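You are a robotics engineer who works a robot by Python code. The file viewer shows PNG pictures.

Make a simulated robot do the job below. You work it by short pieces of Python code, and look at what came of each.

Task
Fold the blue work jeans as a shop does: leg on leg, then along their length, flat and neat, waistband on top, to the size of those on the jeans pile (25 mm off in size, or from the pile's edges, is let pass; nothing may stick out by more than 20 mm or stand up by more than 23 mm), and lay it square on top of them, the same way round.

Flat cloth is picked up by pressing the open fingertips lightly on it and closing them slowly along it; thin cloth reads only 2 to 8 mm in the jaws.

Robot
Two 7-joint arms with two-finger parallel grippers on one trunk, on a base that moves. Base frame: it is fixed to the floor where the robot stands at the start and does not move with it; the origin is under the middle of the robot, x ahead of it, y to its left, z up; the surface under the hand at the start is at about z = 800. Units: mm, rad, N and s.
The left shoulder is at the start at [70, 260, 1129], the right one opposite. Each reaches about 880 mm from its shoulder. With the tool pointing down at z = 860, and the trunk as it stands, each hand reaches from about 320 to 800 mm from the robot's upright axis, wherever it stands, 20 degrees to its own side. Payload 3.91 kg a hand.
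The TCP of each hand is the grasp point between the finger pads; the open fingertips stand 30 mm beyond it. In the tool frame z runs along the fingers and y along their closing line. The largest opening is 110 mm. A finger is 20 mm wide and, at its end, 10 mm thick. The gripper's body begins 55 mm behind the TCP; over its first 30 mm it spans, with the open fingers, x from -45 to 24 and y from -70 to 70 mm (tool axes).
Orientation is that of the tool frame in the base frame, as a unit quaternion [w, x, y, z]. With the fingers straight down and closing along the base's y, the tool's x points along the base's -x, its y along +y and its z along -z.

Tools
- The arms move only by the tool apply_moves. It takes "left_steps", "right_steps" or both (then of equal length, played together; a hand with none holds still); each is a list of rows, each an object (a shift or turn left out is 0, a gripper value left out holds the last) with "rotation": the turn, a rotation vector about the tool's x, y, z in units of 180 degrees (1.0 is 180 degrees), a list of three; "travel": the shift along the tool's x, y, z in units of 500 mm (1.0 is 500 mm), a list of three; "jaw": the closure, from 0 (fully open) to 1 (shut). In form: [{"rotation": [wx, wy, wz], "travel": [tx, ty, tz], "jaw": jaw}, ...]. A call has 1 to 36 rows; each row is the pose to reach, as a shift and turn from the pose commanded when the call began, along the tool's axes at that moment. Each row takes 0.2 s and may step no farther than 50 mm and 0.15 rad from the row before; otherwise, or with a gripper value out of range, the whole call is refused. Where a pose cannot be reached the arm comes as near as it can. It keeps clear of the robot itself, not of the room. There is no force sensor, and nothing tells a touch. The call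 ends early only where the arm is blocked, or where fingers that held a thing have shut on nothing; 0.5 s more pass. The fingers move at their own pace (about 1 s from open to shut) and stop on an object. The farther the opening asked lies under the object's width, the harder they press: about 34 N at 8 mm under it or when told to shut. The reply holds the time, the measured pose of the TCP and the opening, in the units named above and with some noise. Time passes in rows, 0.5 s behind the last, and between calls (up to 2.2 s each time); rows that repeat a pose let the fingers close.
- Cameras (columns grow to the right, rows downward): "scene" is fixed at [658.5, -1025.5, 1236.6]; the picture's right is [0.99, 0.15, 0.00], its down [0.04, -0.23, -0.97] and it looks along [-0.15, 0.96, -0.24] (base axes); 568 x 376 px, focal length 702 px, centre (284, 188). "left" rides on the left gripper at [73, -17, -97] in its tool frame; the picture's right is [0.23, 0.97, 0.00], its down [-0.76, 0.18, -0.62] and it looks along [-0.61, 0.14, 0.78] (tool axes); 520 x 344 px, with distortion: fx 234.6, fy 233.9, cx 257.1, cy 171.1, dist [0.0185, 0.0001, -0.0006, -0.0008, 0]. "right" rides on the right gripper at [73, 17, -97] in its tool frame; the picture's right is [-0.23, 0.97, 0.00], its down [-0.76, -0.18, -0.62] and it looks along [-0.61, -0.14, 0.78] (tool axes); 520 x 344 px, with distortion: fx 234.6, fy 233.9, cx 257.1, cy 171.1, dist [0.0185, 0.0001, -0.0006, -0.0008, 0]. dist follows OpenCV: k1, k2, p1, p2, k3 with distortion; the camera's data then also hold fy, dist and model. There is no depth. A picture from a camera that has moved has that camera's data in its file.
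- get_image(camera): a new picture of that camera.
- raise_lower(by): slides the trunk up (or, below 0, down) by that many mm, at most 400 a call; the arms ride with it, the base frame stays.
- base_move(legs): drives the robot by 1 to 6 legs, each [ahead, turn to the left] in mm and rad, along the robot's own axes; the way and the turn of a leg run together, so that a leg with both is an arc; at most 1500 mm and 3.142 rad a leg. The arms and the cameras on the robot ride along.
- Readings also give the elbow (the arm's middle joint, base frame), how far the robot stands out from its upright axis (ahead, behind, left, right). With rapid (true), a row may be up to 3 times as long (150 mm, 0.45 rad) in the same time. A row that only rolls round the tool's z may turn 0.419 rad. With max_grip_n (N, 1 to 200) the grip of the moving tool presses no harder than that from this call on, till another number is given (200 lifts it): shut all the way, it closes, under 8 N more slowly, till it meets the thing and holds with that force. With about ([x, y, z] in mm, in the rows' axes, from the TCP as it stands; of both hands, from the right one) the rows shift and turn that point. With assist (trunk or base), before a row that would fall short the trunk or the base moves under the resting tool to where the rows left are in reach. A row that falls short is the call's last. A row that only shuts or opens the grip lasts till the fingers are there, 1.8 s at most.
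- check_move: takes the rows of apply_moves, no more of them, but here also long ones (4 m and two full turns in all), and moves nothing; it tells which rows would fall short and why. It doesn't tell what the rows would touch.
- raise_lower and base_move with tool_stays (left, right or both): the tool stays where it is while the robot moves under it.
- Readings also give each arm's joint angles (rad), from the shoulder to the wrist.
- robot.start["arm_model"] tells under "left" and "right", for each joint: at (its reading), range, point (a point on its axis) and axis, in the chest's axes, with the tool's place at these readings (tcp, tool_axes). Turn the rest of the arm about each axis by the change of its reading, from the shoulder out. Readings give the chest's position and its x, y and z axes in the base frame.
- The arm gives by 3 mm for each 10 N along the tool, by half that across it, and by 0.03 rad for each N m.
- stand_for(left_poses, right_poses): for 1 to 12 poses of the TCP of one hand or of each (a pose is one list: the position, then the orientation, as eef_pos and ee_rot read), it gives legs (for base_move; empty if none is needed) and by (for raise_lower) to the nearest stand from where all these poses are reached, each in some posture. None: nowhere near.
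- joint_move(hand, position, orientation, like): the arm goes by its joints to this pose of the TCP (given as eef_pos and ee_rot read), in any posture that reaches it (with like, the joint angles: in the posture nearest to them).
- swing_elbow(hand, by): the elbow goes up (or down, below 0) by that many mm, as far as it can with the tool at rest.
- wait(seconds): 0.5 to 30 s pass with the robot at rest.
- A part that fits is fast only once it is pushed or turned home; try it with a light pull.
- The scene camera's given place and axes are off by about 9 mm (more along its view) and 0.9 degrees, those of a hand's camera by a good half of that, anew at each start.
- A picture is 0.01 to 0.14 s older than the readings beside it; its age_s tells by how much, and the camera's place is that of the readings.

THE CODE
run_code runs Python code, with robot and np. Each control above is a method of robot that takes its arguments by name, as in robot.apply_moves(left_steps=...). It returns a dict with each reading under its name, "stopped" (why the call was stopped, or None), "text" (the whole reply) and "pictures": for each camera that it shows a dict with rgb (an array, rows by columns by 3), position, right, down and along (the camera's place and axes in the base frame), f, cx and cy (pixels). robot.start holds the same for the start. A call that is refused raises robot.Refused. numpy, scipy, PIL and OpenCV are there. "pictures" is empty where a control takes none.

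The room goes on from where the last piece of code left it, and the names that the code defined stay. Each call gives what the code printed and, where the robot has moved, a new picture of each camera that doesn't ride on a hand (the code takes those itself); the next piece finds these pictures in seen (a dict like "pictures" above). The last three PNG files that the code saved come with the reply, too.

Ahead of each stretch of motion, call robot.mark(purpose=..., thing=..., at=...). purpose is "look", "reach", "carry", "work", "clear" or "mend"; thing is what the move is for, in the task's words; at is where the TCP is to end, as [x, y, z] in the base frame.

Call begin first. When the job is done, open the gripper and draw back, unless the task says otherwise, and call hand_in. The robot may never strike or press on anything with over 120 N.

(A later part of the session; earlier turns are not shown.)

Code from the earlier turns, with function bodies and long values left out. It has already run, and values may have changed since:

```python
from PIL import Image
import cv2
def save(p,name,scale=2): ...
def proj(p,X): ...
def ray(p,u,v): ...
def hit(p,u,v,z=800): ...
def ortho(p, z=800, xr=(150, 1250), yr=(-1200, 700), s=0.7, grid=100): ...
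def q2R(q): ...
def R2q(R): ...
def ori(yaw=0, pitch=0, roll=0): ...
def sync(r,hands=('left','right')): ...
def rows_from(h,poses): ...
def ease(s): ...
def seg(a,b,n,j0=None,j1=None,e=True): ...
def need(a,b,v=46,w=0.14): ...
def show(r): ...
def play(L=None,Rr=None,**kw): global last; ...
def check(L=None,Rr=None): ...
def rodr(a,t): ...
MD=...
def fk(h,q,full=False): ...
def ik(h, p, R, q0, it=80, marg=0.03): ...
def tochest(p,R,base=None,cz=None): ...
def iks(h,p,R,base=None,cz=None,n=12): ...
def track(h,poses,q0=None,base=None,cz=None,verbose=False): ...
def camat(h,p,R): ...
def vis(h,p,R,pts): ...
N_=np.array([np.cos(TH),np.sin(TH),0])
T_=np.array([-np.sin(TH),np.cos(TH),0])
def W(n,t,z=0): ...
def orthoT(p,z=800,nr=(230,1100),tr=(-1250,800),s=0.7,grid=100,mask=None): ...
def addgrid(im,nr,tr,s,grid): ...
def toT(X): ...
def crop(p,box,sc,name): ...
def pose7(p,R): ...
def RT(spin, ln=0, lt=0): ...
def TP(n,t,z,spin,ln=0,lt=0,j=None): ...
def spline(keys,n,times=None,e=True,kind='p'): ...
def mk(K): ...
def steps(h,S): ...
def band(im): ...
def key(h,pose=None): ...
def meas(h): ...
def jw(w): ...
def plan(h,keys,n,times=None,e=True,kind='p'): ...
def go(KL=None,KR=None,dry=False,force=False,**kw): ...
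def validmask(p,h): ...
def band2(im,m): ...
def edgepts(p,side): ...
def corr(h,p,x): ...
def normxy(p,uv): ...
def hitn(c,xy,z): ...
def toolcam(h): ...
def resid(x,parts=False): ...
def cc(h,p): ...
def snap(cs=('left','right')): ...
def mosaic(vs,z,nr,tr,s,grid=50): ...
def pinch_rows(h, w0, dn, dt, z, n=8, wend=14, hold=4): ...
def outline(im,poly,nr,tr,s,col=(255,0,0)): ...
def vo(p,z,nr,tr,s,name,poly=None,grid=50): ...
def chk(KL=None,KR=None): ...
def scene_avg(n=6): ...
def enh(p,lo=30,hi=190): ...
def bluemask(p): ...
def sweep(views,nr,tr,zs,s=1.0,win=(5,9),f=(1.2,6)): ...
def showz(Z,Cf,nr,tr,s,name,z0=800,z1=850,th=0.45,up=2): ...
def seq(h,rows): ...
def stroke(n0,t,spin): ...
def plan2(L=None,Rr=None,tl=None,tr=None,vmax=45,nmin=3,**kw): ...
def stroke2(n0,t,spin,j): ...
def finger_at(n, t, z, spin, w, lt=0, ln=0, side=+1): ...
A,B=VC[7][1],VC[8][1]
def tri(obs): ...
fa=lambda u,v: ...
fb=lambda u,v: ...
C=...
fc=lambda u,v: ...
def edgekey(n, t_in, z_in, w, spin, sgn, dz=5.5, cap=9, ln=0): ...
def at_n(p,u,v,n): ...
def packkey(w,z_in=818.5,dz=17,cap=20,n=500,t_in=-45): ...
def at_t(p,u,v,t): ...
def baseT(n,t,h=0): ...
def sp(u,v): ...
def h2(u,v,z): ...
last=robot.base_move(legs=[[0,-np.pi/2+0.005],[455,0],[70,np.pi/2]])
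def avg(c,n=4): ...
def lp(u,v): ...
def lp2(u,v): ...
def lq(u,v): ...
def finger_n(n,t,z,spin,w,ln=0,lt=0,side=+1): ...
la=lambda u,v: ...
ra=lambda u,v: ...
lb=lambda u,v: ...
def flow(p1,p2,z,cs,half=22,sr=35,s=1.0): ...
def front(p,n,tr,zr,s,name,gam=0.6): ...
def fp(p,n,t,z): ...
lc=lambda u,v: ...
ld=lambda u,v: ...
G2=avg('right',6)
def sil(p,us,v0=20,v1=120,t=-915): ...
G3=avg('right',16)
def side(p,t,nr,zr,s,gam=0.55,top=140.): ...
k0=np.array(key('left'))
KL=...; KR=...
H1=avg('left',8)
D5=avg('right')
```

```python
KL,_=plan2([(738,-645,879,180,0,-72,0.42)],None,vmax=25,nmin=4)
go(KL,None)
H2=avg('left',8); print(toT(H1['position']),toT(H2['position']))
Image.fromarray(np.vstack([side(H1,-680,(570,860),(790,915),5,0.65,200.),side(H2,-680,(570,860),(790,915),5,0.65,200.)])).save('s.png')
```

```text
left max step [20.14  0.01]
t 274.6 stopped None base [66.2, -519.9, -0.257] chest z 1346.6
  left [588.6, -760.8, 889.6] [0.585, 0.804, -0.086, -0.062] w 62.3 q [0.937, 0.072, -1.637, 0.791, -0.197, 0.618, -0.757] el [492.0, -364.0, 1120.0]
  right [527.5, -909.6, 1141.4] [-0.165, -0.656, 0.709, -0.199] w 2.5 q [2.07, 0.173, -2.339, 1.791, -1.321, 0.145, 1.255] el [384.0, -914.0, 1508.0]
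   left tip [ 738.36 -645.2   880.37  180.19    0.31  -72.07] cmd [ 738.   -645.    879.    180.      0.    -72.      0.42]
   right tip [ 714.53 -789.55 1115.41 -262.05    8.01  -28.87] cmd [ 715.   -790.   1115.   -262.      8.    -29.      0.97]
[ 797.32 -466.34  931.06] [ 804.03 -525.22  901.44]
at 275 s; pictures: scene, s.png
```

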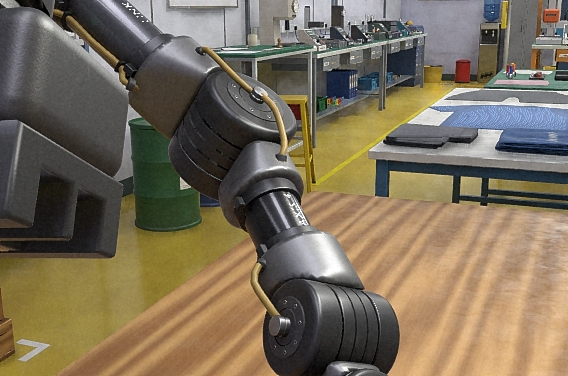

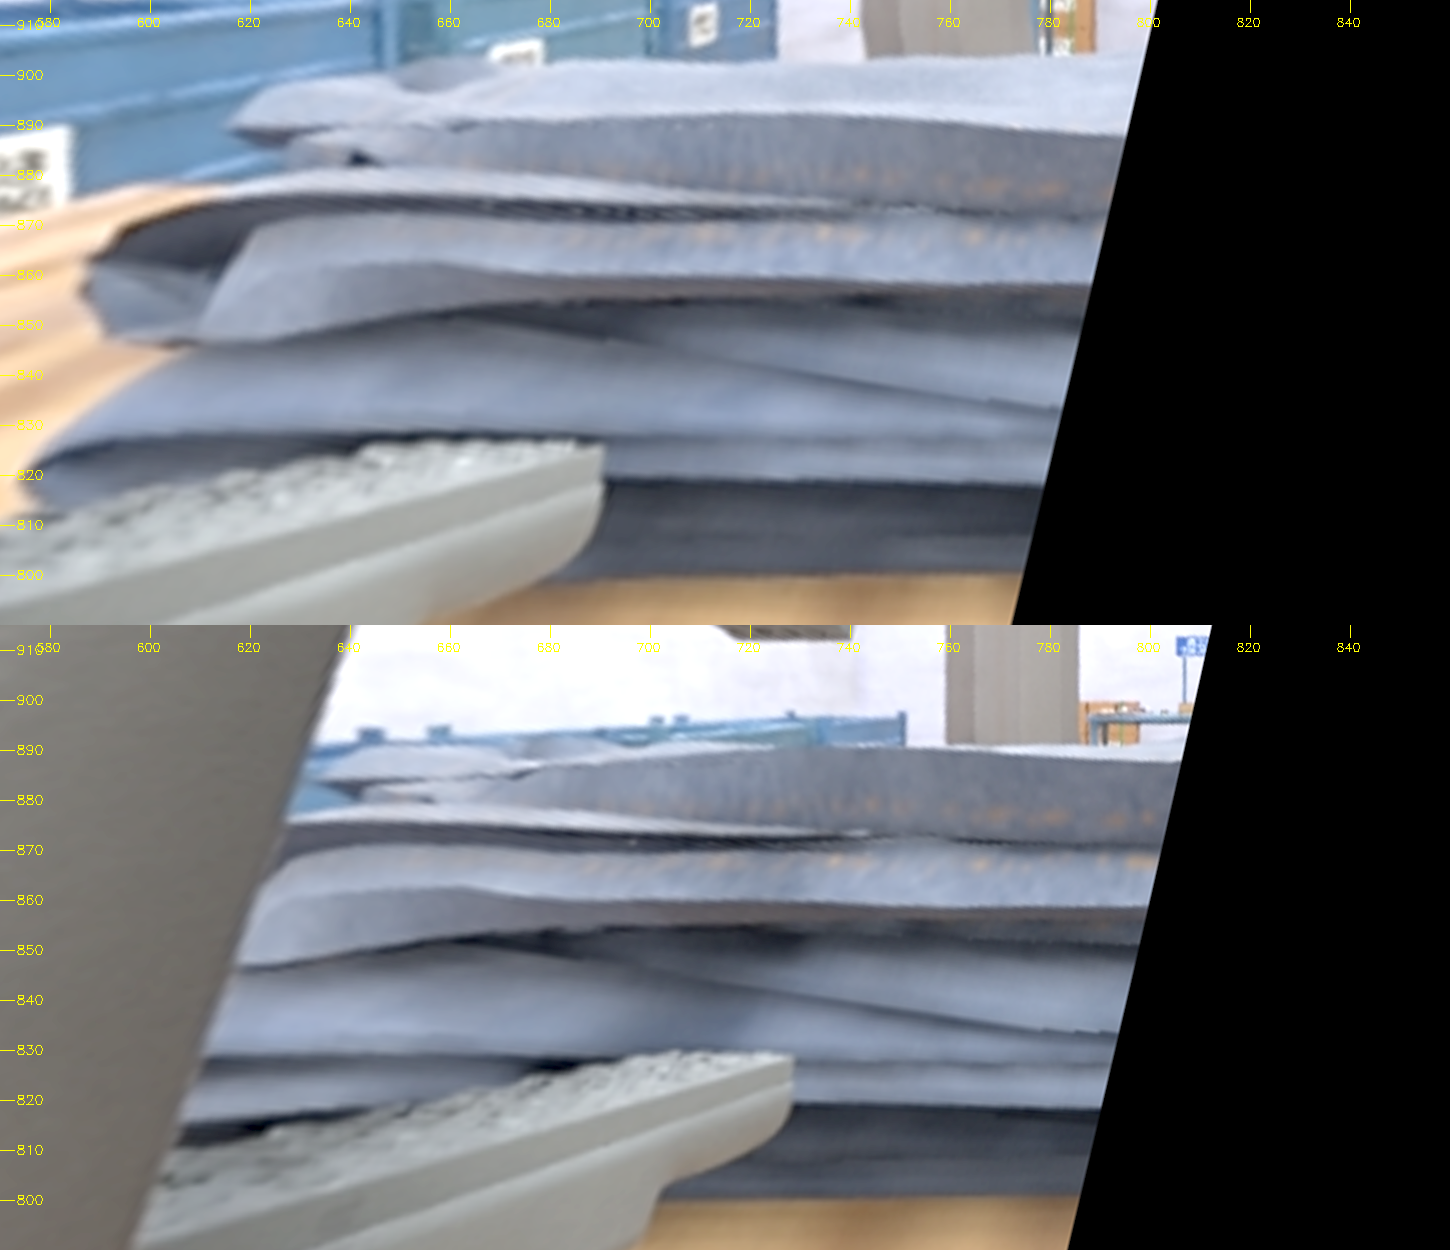

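```python
KL=[finger_at(738,t,z,180,62,lt=-72,side=+1) for t,z in ((-652,844.5),(-671,844.5),(-686,845),(-697,846.5),(-704,848))]
print(np.round(KL[0],1),np.round(KL[-1],1))
go(KL,None)
H3=avg('left',4)
Image.fromarray(side(H3,-685,(660,830),(810,925),6,0.65,200.)).save('s.png'); save(H3,'l.png')
```

```text
[ 738.  -663.1  878.7  180.     0.   -72.     0.4] [ 738.  -715.1  882.2  180.     0.   -72.     0.4]
left max step [19.  0.]
t 276.0 stopped None base [66.2, -519.9, -0.257] chest z 1346.6
  left [573.8, -828.4, 892.8] [0.583, 0.805, -0.087, -0.062] w 62.3 q [0.942, -0.155, -1.658, 0.508, -0.192, 0.681, -0.738] el [463.0, -444.0, 1127.0]
  right [527.7, -909.2, 1141.4] [-0.166, -0.655, 0.709, -0.2] w 2.5 q [2.07, 0.171, -2.339, 1.791, -1.321, 0.145, 1.255] el [385.0, -914.0, 1508.0]
   left tip [ 738.38 -714.36  883.44  180.06    0.2   -71.82] cmd [ 738.   -715.12  882.24  180.      0.    -72.      0.44]
   right tip [ 714.64 -789.2  1115.46 -262.13    8.02  -29.05] cmd [ 715.   -790.   1115.   -262.      8.    -29.      0.97]
at 276 s; pictures: scene, s.png, l.png
```

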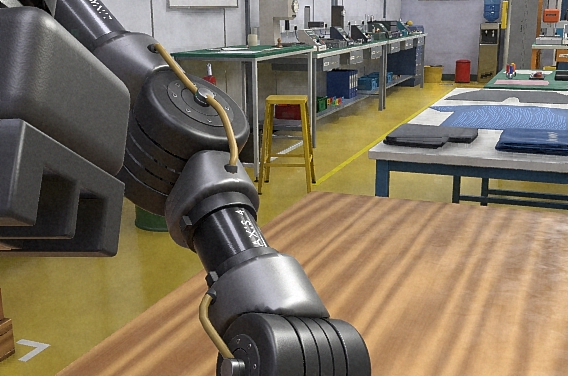

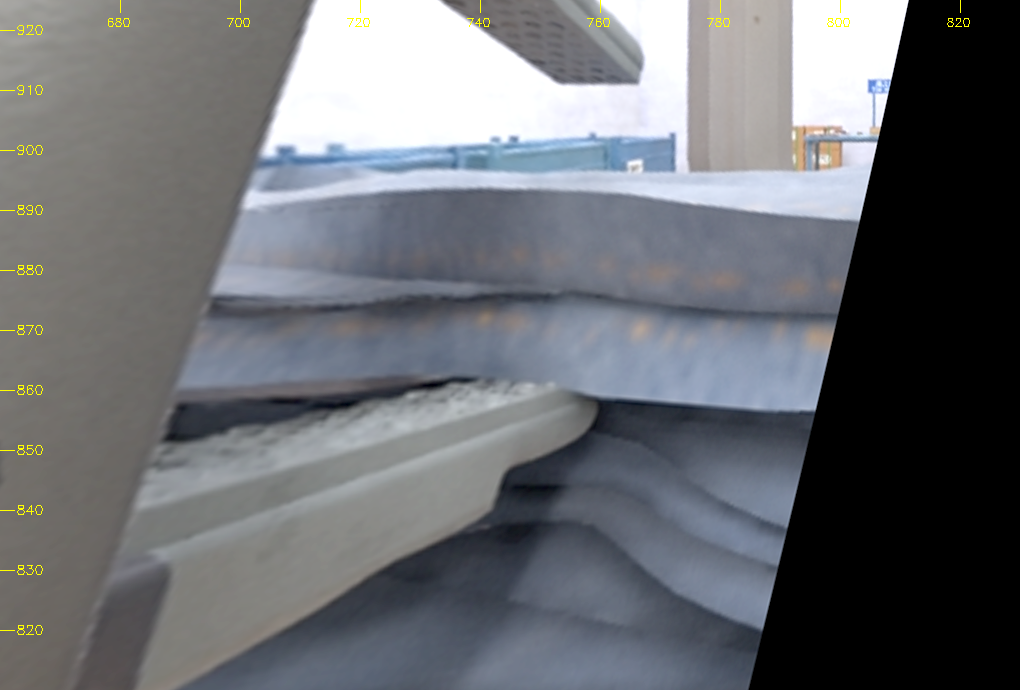

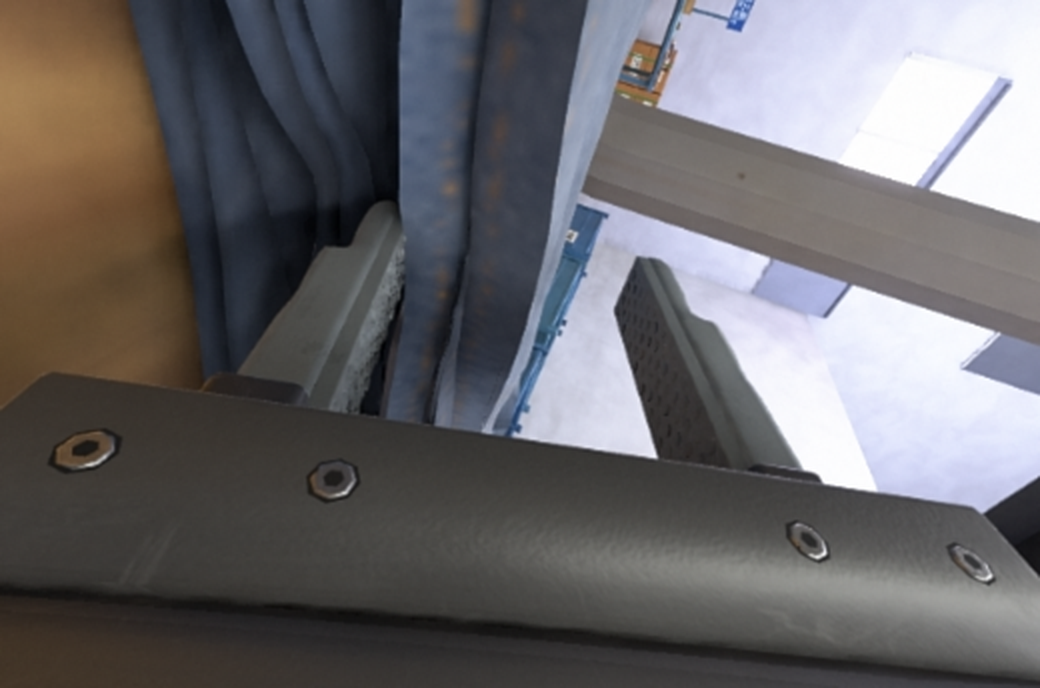

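```python
KL=seq('left',[(738,-715,882,None,None,None,0.58),(738,-715,880,None,None,None,0.72),(738,-715,877,None,None,None,0.86),(738,-715,875,None,None,None,1.0),(738,-715,875,None,None,None,1.0)])
go(KL,None)
H4=avg('left',4); D6=avg('right')
Image.fromarray(side(H4,-685,(660,830),(810,925),6,0.65,200.)).save('s.png'); vo(D6,870,(480,1000),(-1000,-600),2,'v.png')
```

```text
left max step [3. 0.]
t 278.1 stopped None base [66.2, -519.9, -0.257] chest z 1346.6
  left [573.6, -828.9, 885.5] [0.584, 0.805, -0.086, -0.064] w 8.8 q [0.93, -0.197, -1.676, 0.408, -0.178, 0.74, -0.735] el [453.0, -457.0, 1126.0]
  right [527.7, -909.1, 1141.4] [-0.166, -0.655, 0.709, -0.2] w 2.5 q [2.07, 0.173, -2.339, 1.791, -1.321, 0.145, 1.255] el [385.0, -914.0, 1508.0]
   left tip [ 738.24 -714.91  876.2   180.2     0.06  -71.94] cmd [ 738. -715.  875.  180.    0.  -72.    1.]
   right tip [ 714.62 -789.1  1115.46 -262.13    8.02  -29.05] cmd [ 715.   -790.   1115.   -262.      8.    -29.      0.97]
at 278 s; pictures: scene, s.png, v.png
```

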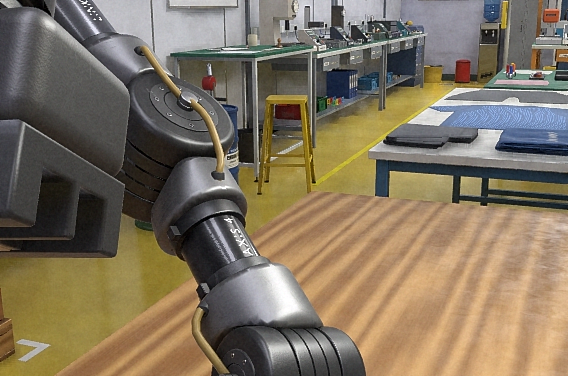

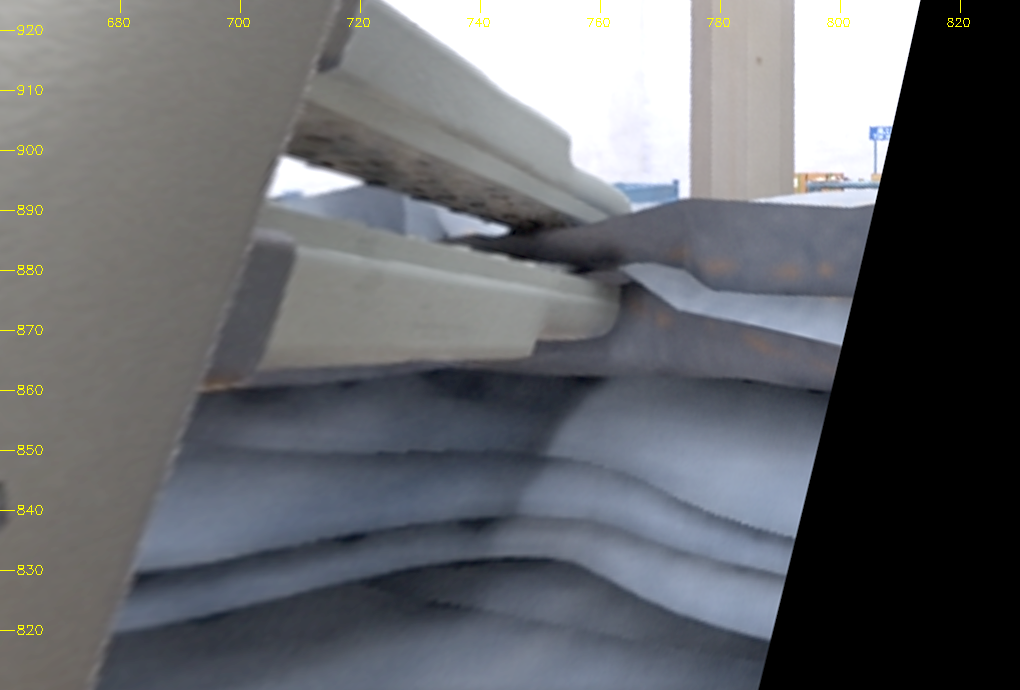

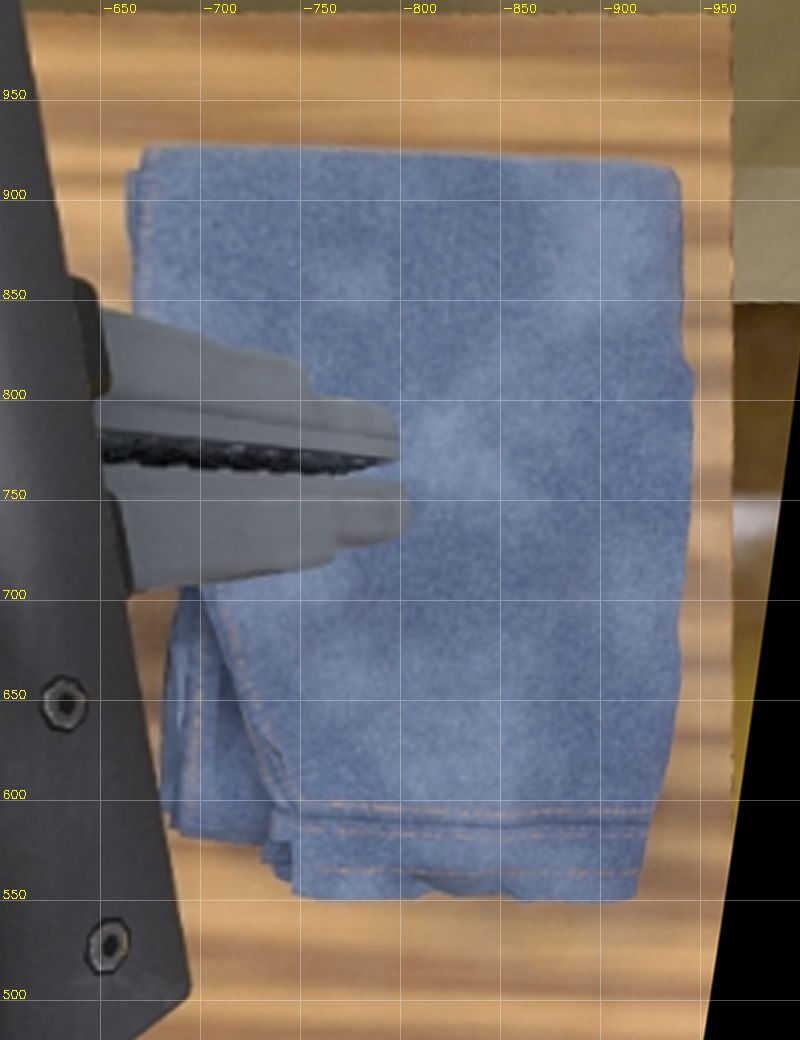

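```python
robot.mark(purpose='mend',thing='folded blue work jeans',at=W(738,-673,886).tolist())
KL=seq('left',[(738,-713,876),(738,-710,877),(738,-707,877.5),(738,-705,877.5)])
go(KL,None)
H5=avg('left',4); D7=avg('right')
pts=[(880,-720),(880,-890),(780,-890),(680,-890),(680,-780),(620,-780),(590,-880),(630,-700)]
for o in flow(D5,D7,876,pts,half=20,sr=20,s=2.0): print(o[0],round(o[1]-10,1),round(o[2]-10,1),o[3]) if False else None
def flow2(p1,p2,z,cs,half=20,sr=22,s=2.0):
    for n,t in cs:
        one=np.ones((344,520),np.uint8)
        a=orthoT(p1,z,(n-half,n+half),(t-half,t+half),s,0,one)[0].astype(np.float32); b=orthoT(p2,z,(n-half-sr,n+half+sr),(t-half-sr,t+half+sr),s,0,one)[0].astype(np.float32)
        hp=lambda x:(cv2.GaussianBlur(x.mean(2),(0,0),1.0*s)-cv2.GaussianBlur(x.mean(2),(0,0),6*s))
        r=cv2.matchTemplate(hp(b),hp(a),cv2.TM_CCOEFF_NORMED); i,j=np.unravel_index(r.argmax(),r.shape)
        print((n,t),'dn',sr-i/s,'dt',sr-j/s,round(float(r.max()),2))
flow2(D5,D7,876,pts)
Image.fromarray(side(H5,-680,(660,830),(810,925),6,0.65,200.)).save('s.png'); vo(D7,870,(480,1000),(-1000,-600),2,'v.png')
```

```text
left max step [3.16 0.  ]
t 280.3 stopped None base [66.2, -519.9, -0.257] chest z 1346.6
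  left [574.8, -819.1, 887.0] [0.584, 0.804, -0.086, -0.062] w 8.5 q [0.932, -0.131, -1.655, 0.527, -0.188, 0.684, -0.749] el [464.0, -435.0, 1123.0]
  right [527.8, -909.6, 1141.3] [-0.165, -0.655, 0.709, -0.199] w 2.5 q [2.07, 0.173, -2.339, 1.791, -1.321, 0.145, 1.255] el [385.0, -914.0, 1508.0]
   left tip [ 737.4  -705.09  877.72  180.19    0.29  -71.98] cmd [ 738.  -705.   877.5  180.     0.   -72.     1. ]
   right tip [ 714.81 -789.49 1115.32 -262.13    8.    -28.9 ] cmd [ 715.   -790.   1115.   -262.      8.    -29.      0.97]
(880, -720) dn -0.5 dt 6.0 0.8
(880, -890) dn -0.5 dt 5.0 0.73
(780, -890) dn -1.0 dt 5.5 0.92
(680, -890) dn 0.0 dt 5.0 0.88
(680, -780) dn 0.0 dt 6.5 0.89
(620, -780) dn -0.5 dt 6.5 0.85
(590, -880) dn 0.0 dt 5.0 0.95
(630, -700) dn 1.0 dt 2.5 0.59
at 280 s; pictures: scene, s.png, v.png
```

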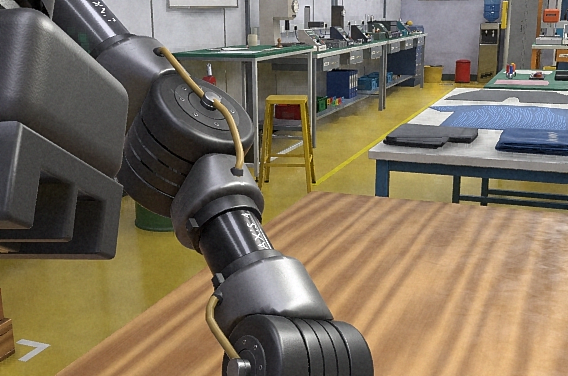

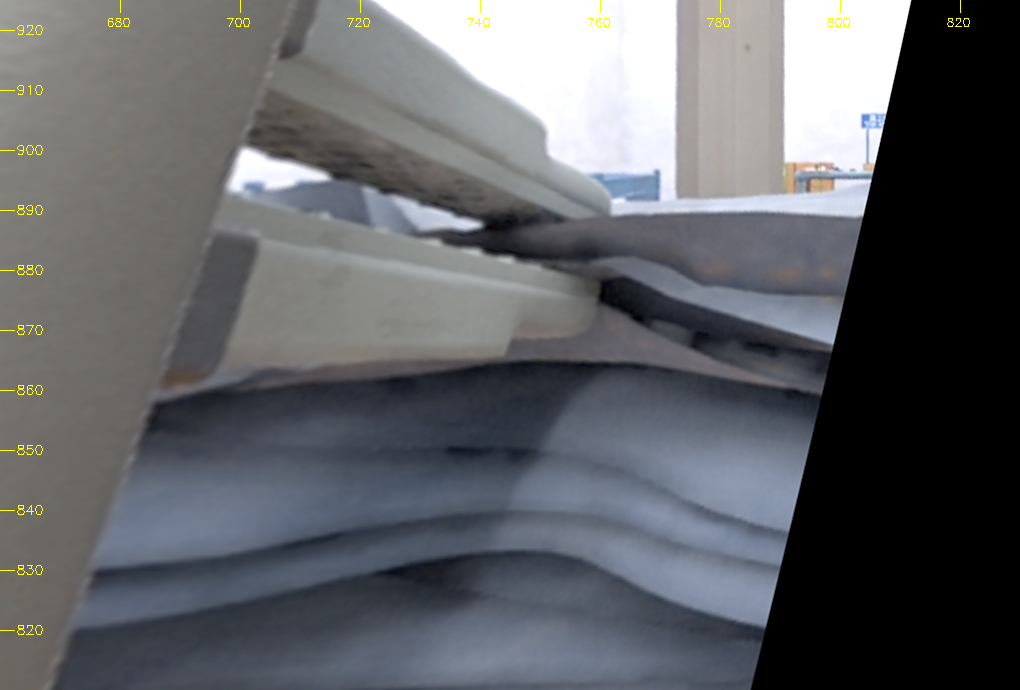

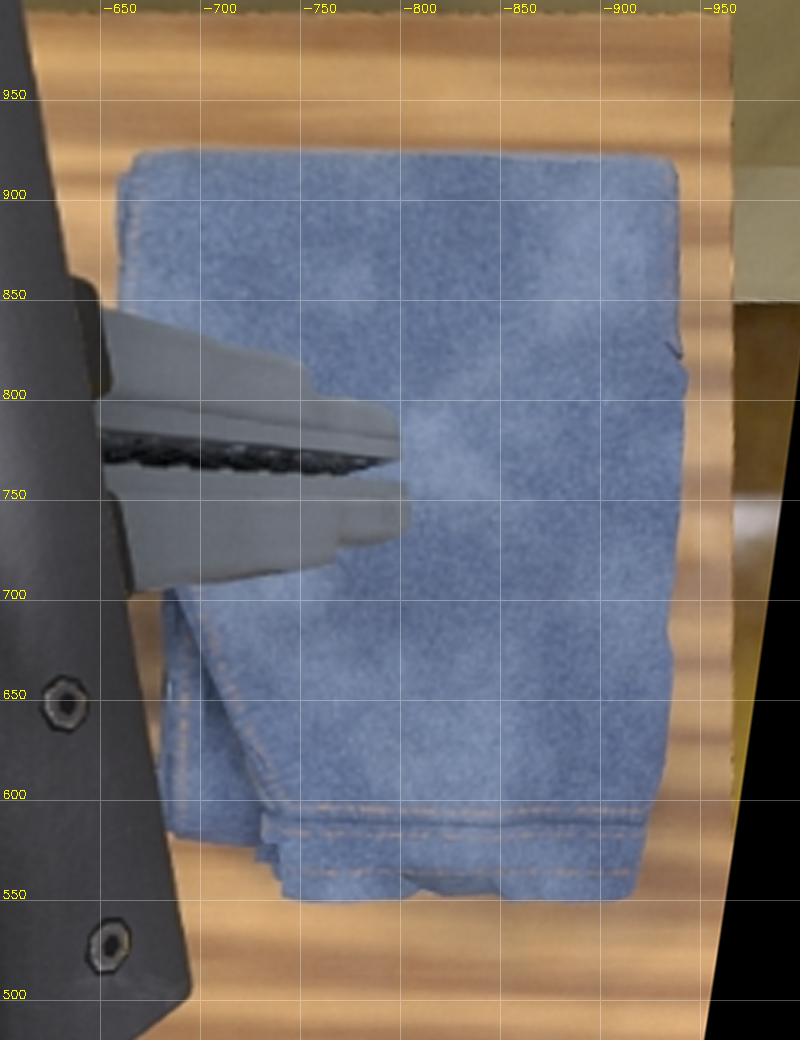

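```python
KL=seq('left',[(738,-702.5,877.5),(738,-699.5,877.5),(738,-696.5,877.5),(738,-694,877.5)])
go(KL,None)
H6=avg('left',4); D8=avg('right')
flow2(D5,D8,876,pts)
def edges(p,z=870,ns=(900,870,812,780,740,700,670,620,570),ts=(-680,-740,-800,-860,-915)):
    s=2.0; nr=(480,1000); tr=(-1000,-600)
    im=orthoT(p,z,nr,tr,s,0,np.ones((344,520),np.uint8))[0].astype(np.float32); b=cv2.GaussianBlur(im[...,2]-im[...,0],(0,0),1.5)>0
    b=cv2.morphologyEx(b.astype(np.uint8),cv2.MORPH_OPEN,np.ones((5,5),np.uint8))
    def run(v,i0,d):
        i=i0
        while 0<i<len(v)-1 and v[i]: i+=d
        return i-d*0.5+0.5
    print('right',[(n,round(tr[1]-run(b[int((nr[1]-n)*s)],int((tr[1]+880)*s),1)/s,1)) for n in ns])
    print('left',[(n,round(tr[1]-run(b[int((nr[1]-n)*s)],int((tr[1]+760)*s),-1)/s,1)) for n in (905,880,860,680,640,600)])
    print('far',[(t,round(nr[1]-run(b[:,int((tr[1]-t)*s)],int((nr[1]-890)*s),-1)/s,1)) for t in ts])
    print('near',[(t,round(nr[1]-run(b[:,int((tr[1]-t)*s)],int((nr[1]-620)*s),1)/s,1)) for t in (-700,-760,-790,-860,-900)])
for p in (D5,D7,D8): edges(p); print()
Image.fromarray(side(H6,-675,(660,830),(810,925),6,0.65,200.)).save('s.png'); vo(D8,870,(480,1000),(-1000,-600),2,'v.png')
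```

```text
left max step [3. 0.]
t 281.8 stopped None base [66.2, -519.9, -0.257] chest z 1346.6
  left [576.9, -808.8, 887.1] [0.583, 0.805, -0.087, -0.062] w 8.5 q [0.932, -0.086, -1.648, 0.595, -0.194, 0.656, -0.754] el [471.0, -420.0, 1122.0]
  right [527.6, -909.9, 1141.2] [-0.165, -0.655, 0.709, -0.199] w 2.5 q [2.07, 0.173, -2.339, 1.791, -1.321, 0.145, 1.255] el [384.0, -914.0, 1508.0]
   left tip [ 737.2  -694.55  877.74  180.06    0.2   -71.82] cmd [ 738.  -694.   877.5  180.     0.   -72.     1. ]
   right tip [ 714.68 -789.83 1115.22 -262.13    8.    -28.9 ] cmd [ 715.   -790.   1115.   -262.      8.    -29.      0.97]
(880, -720) dn -1.5 dt 13.5 0.64
(880, -890) dn -3.0 dt 12.0 0.58
(780, -890) dn -3.0 dt 15.0 0.85
(680, -890) dn 1.0 dt 14.0 0.85
(680, -780) dn 0.0 dt 16.0 0.86
(620, -780) dn -0.5 dt 15.5 0.87
(590, -880) dn 1.5 dt 13.0 0.95
(630, -700) dn -0.5 dt 12.0 0.69
right [(900, -940.0), (870, -940.5), (812, -946.5), (780, -945.0), (740, -944.0), (700, -939.5), (670, -939.5), (620, -933.5), (570, -921.0)]
left [(905, -663.5), (880, -665.0), (860, -665.5), (680, -683.5), (640, -681.5), (600, -600.5)]
far [(-680, 926.5), (-740, 926.5), (-800, 924.0), (-860, 921.0), (-915, 918.5)]
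near [(-700, 579.5), (-760, 550.5), (-790, 550.5), (-860, 549.5), (-900, 549.5)]

right [(900, -938.5), (870, -939.0), (812, -944.0), (780, -941.5), (740, -939.5), (700, -935.0), (670, -936.5), (620, -932.0), (570, -920.0)]
left [(905, -660.0), (880, -660.0), (860, -660.0), (680, -682.0), (640, -680.5), (600, -600.5)]
far [(-680, 923.5), (-740, 924.0), (-800, 923.5), (-860, 922.5), (-915, 922.0)]
near [(-700, 580.0), (-760, 549.0), (-790, 550.5), (-860, 549.5), (-900, 549.5)]

right [(900, -934.5), (870, -934.0), (812, -937.0), (780, -934.0), (740, -933.0), (700, -929.0), (670, -930.0), (620, -927.0), (570, -917.5)]
left [(905, -655.5), (880, -654.0), (860, -652.5), (680, -674.0), (640, -677.5), (600, -600.5)]
far [(-680, 921.0), (-740, 922.0), (-800, 923.5), (-860, 924.0), (-915, 924.5)]
near [(-700, 579.5), (-760, 549.5), (-790, 551.0), (-860, 551.0), (-900, 550.0)]
at 282 s; pictures: scene, s.png, v.png
```

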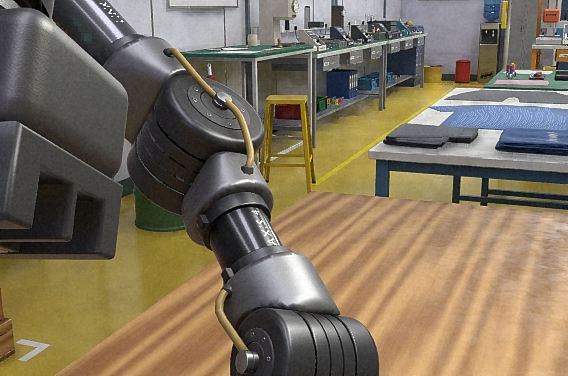

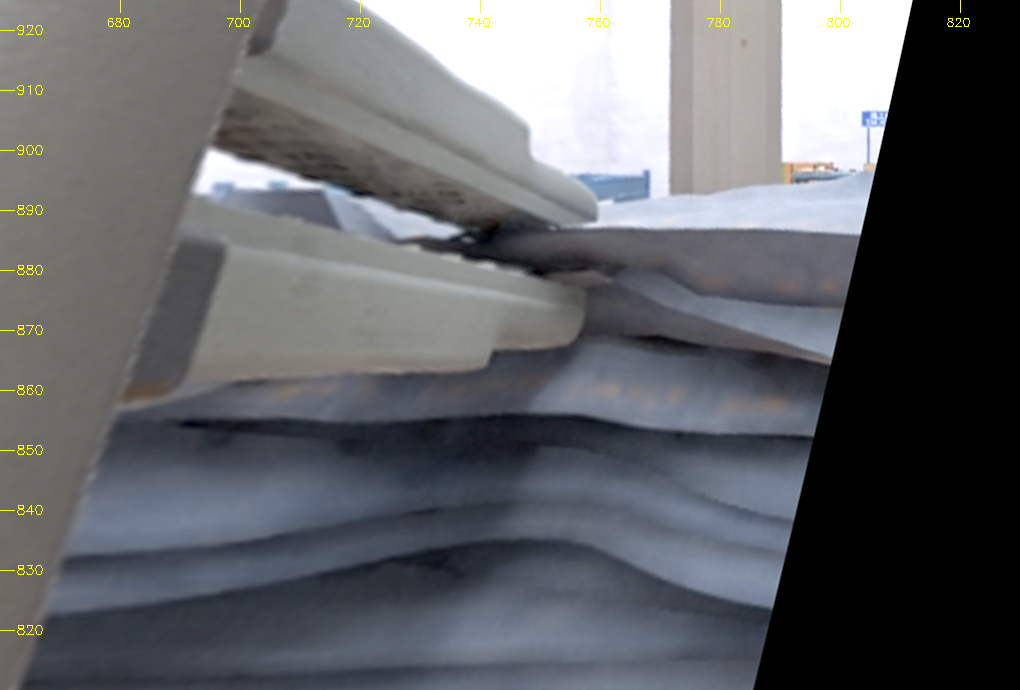

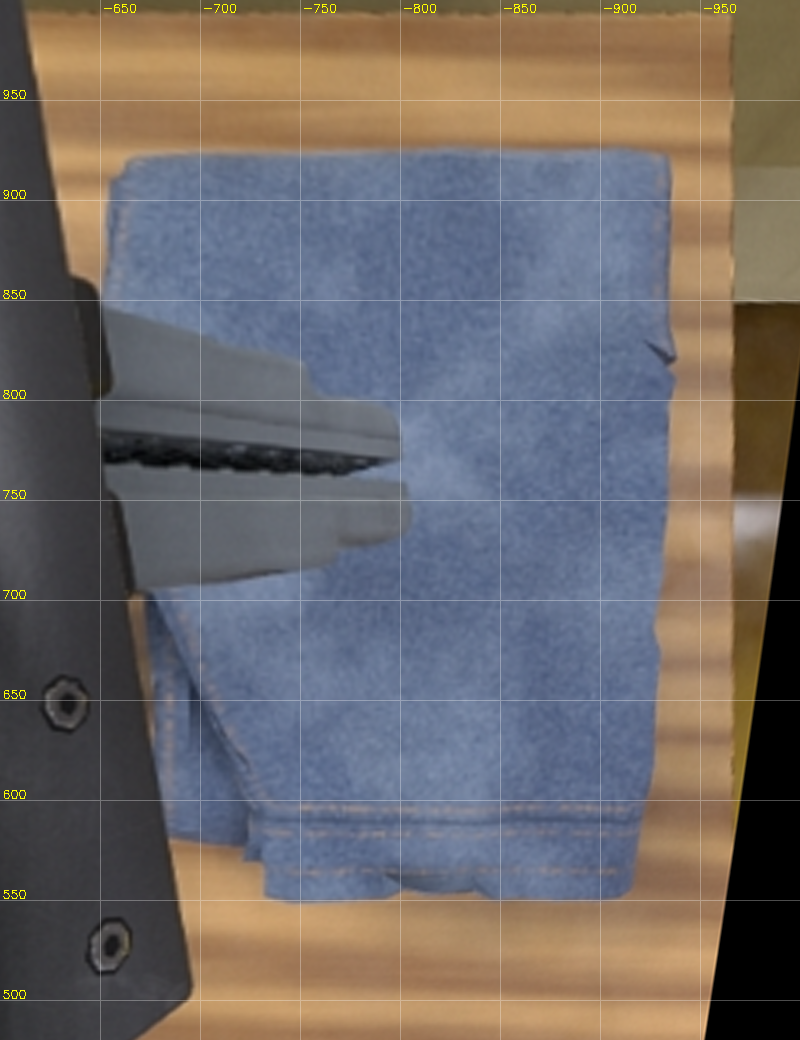

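```python
robot.mark(purpose='clear',thing='folded blue work jeans',at=W(738,-585,925).tolist())
lt_=-694+9.3*0.309; lz=877.5-9.3*0.951
KL=[finger_at(738,t,z,180,w,lt=-72,side=+1) for t,z,w in ((lt_,lz,18),(lt_,lz-1,30),(lt_+3,lz-1.5,42),(lt_+14,lz-1,50),(lt_+32,lz+1,54),(lt_+55,lz+4,54),(lt_+80,lz+10,54),(lt_+95,lz+14,54))]
go(KL,None)
H7=avg('left',8); D9=avg('right')
edges(D9); print(toT(H7['position']))
Image.fromarray(side(H7,-675,(570,860),(790,915),5,0.65,200.)).save('s.png'); vo(D9,870,(480,1000),(-1000,-600),2,'v.png')
```

```text
left max step [25.71  0.  ]
t 284.0 stopped None base [66.2, -519.9, -0.257] chest z 1346.6
  left [596.2, -722.0, 923.1] [0.586, 0.803, -0.089, -0.062] w 53.6 q [0.97, 0.234, -1.595, 1.044, -0.239, 0.536, -0.747] el [512.0, -305.0, 1134.1]
  right [527.6, -909.6, 1141.3] [-0.165, -0.655, 0.709, -0.199] w 2.5 q [2.07, 0.173, -2.339, 1.791, -1.321, 0.145, 1.255] el [384.0, -914.0, 1508.0]
   left tip [ 737.35 -605.7   913.94  179.75    0.05  -72.21] cmd [ 738.   -606.01  913.09  180.      0.    -72.      0.51]
   right tip [ 714.61 -789.54 1115.32 -262.13    8.    -28.9 ] cmd [ 715.   -790.   1115.   -262.      8.    -29.      0.97]
right [(900, -937.5), (870, -937.5), (812, -943.5), (780, -940.5), (740, -938.5), (700, -934.0), (670, -935.0), (620, -930.5), (570, -919.0)]
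left [(905, -658.5), (880, -659.5), (860, -660.0), (680, -680.0), (640, -681.5), (600, -600.5)]
far [(-680, 925.0), (-740, 926.0), (-800, 924.5), (-860, 922.5), (-915, 920.5)]
near [(-700, 579.5), (-760, 550.0), (-790, 551.0), (-860, 550.0), (-900, 549.0)]
[ 803.36 -485.84  934.65]
at 284 s; pictures: scene, s.png, v.png
```

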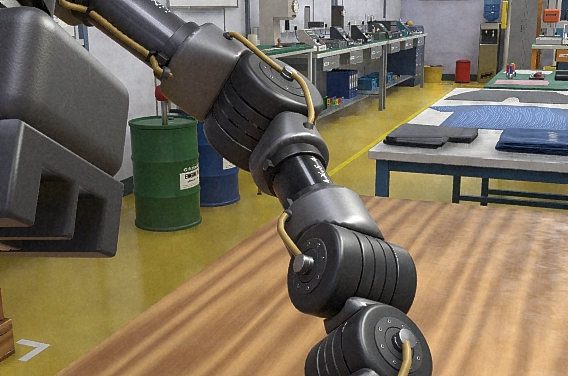

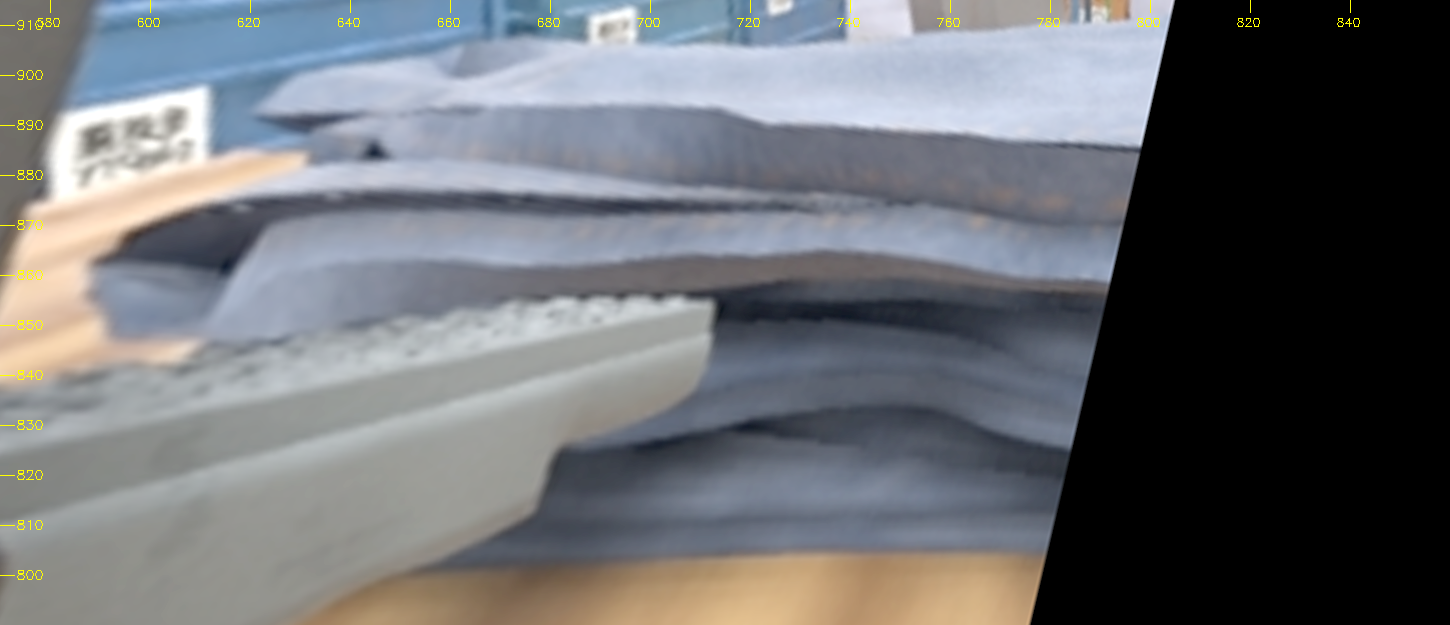

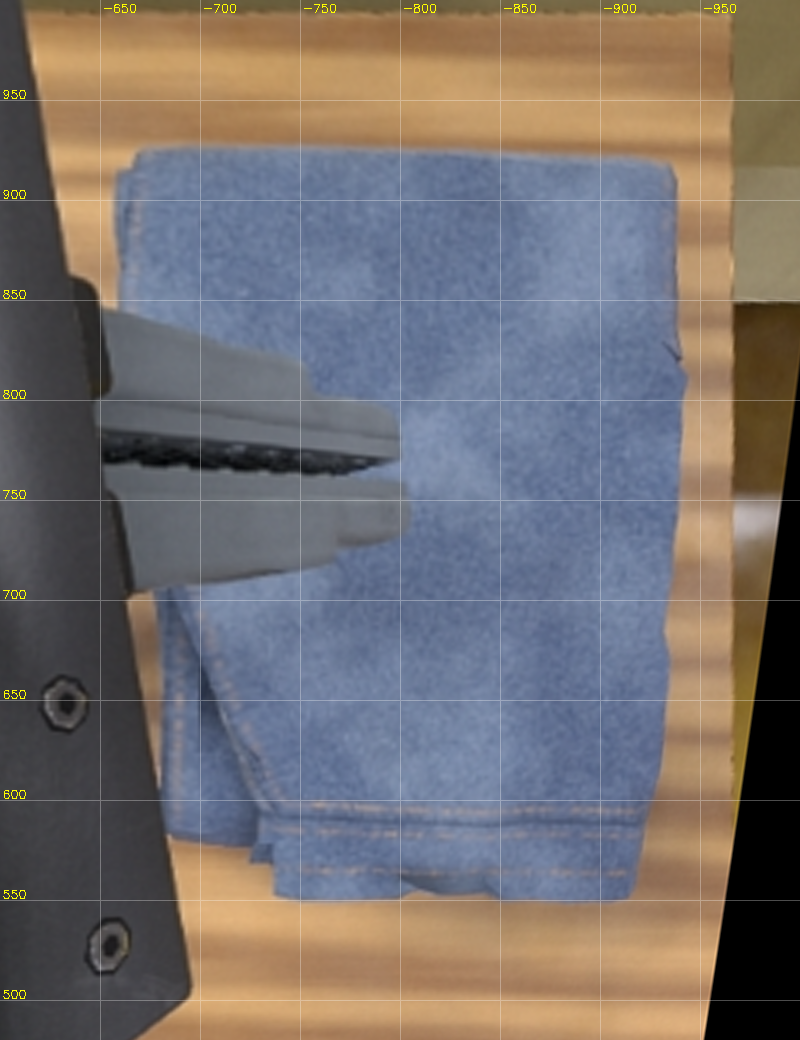

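```python
robot.mark(purpose='clear',thing='folded blue work jeans',at=W(760,-440,945).tolist())
KL,KR=plan2([(765,-470,925,172,22,-76,0)],[(620,-790,1120,-258,16,-28,0)],vmax=35,nmin=5)
go(KL,KR)
H8=avg('left',10); D10=avg('right',8); print(toT(H8['position']),toT(D10['position']),toT(D9['position']))
Image.fromarray(side(H8,-680,(540,960),(790,925),3.6,0.7,210.)).save('s.png'); vo(D10,870,(480,1000),(-1000,-600),2,'v.png')
nr,tr=(520,945),(-965,-640)
Z,Cf,_=sweep([D9,D10],nr,tr,np.arange(845,912,1.0),win=(6,6),f=(1.2,6)); showz(Z,Cf,nr,tr,1.0,'z.png',850,910,0.45)
ok=Cf>0.6; print('median',np.median(Z[ok]),'p99',np.percentile(Z[ok],99))
```

```text
left max step [29.03  0.1 ]
right max step [20.91  0.03]
t 286.4 stopped None base [66.2, -519.9, -0.257] chest z 1348.1
  left [643.9, -594.3, 931.8] [0.619, 0.758, -0.137, 0.153] w 110.0 q [0.876, 0.55, -1.606, 1.278, 0.099, 0.475, -1.037] el [493.0, -183.0, 1131.0]
  right [431.6, -887.9, 1145.0] [-0.124, -0.678, 0.681, -0.246] w 110.0 q [2.154, 0.194, -2.306, 2.323, -1.311, -0.052, 1.682] el [368.0, -917.0, 1537.0]
   left tip [ 764.64 -470.49  926.2   171.91   21.89  -76.15] cmd [ 765. -470.  925.  172.   22.  -76.    0.]
   right tip [ 620.27 -788.2  1119.56 -257.85   16.25  -27.56] cmd [ 620. -790. 1120. -258.   16.  -28.    0.]
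[ 797.77 -340.55  959.4 ] [ 577.   -796.2  1269.46] [ 686.13 -793.28 1268.94]
median 876.0 p99 884.0
at 286 s; pictures: scene, s.png, v.png, z.png
```

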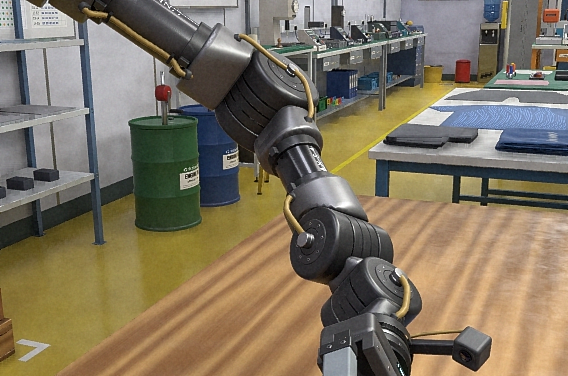

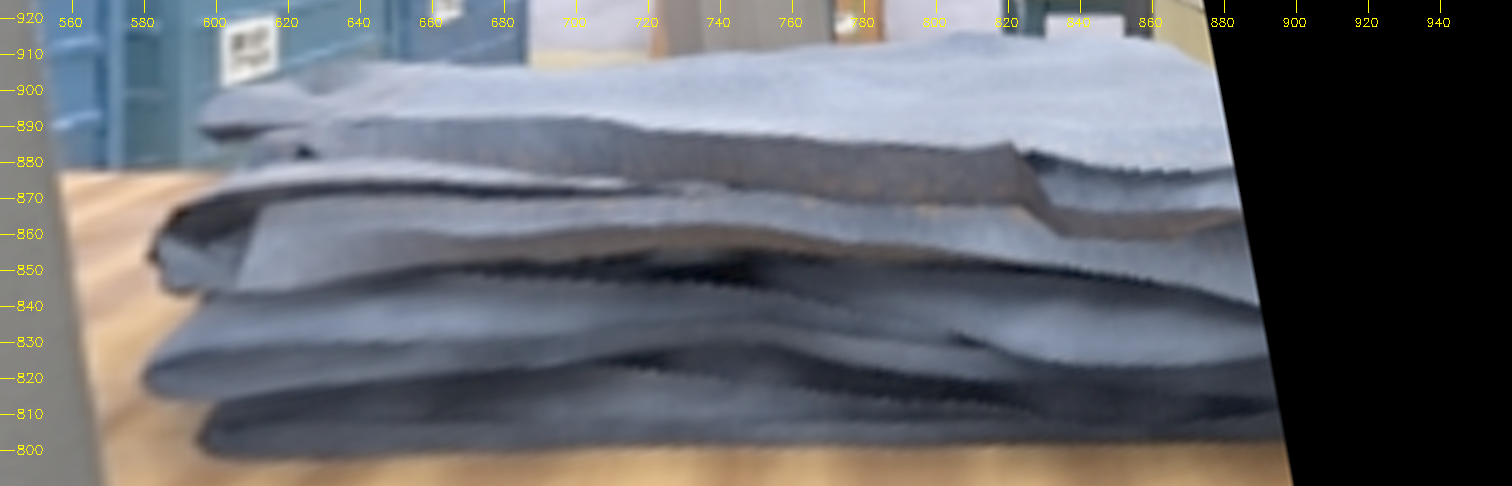

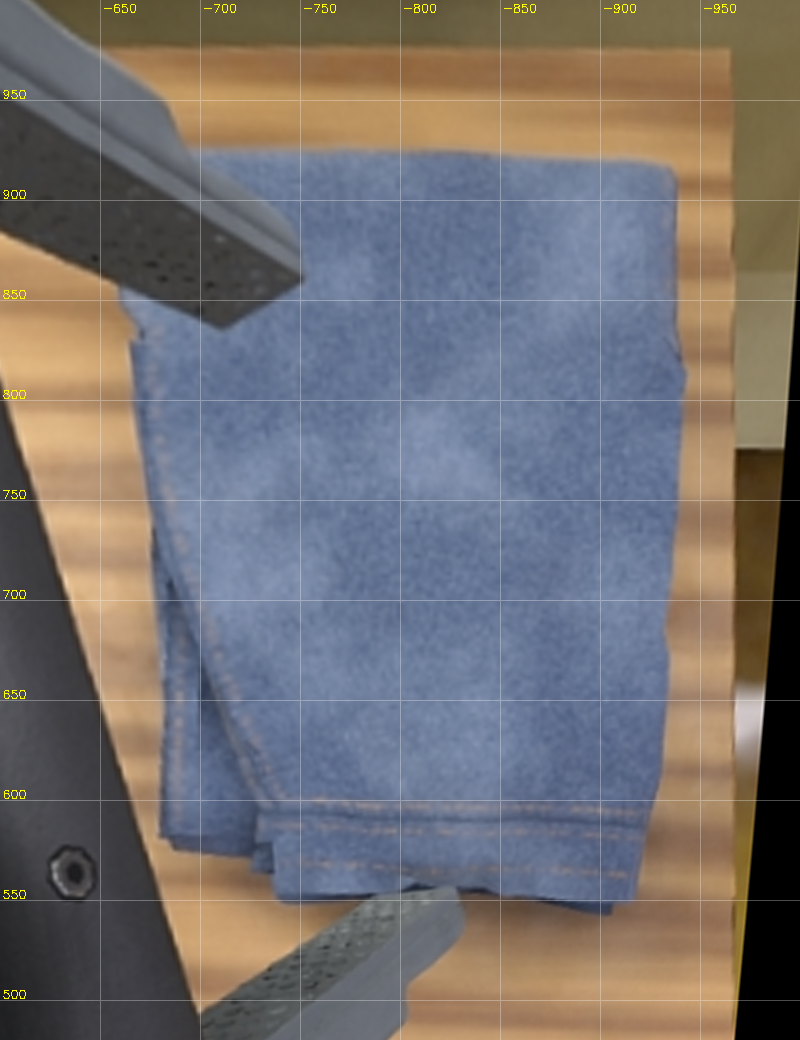

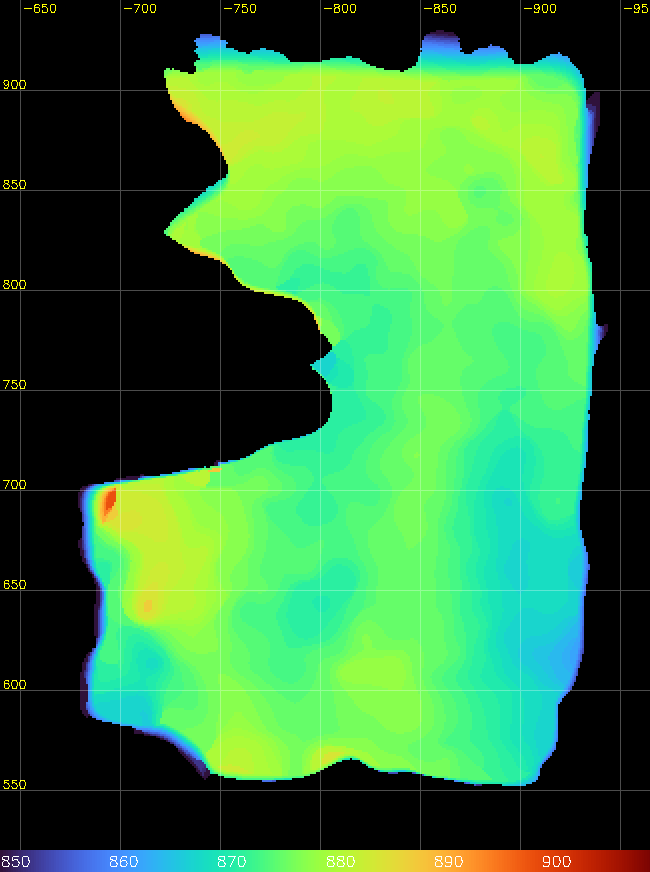

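```python
D11=avg('right',8); flow2(D10,D11,876,[(880,-880),(780,-800),(640,-880),(590,-770)])
pile=np.array([(920,-690),(912,-660),(750,-670),(590,-668),(584,-720),(548,-730),(543,-920),(797,-928),(900,-922),(912,-900),(920,-690)])
im=vo(D11,870,(480,1000),(-1000,-600),2,None).copy()
cv2.polylines(im,[np.int32([((-600-t)*2,(1000-n)*2) for n,t in pile])],False,(255,60,60),1)
Image.fromarray(im).save('v.png'); print(last['left_grip_width'],last['right_grip_width'],meas('left'),meas('right'))
```

```text
(880, -880) dn 0.0 dt 0.0 0.92
(780, -800) dn 0.0 dt 0.0 0.93
(640, -880) dn 0.0 dt 0.0 0.94
(590, -770) dn 0.0 dt 0.0 0.98
110.0 110.0 [ 764.64 -470.49  926.2   171.91   21.89  -76.15] [ 620.27 -788.2  1119.56 -257.85   16.25  -27.56]
at 286 s; pictures: v.png
```

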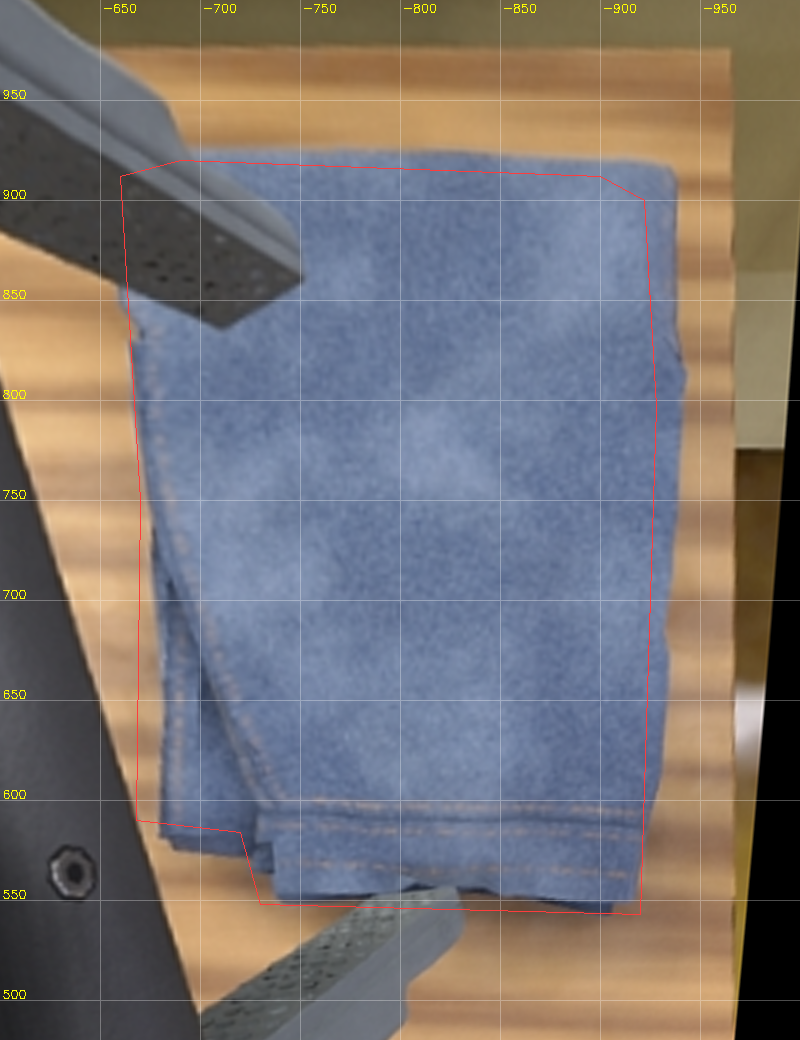

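Request:
hand_in()

```text
Handed in.
```

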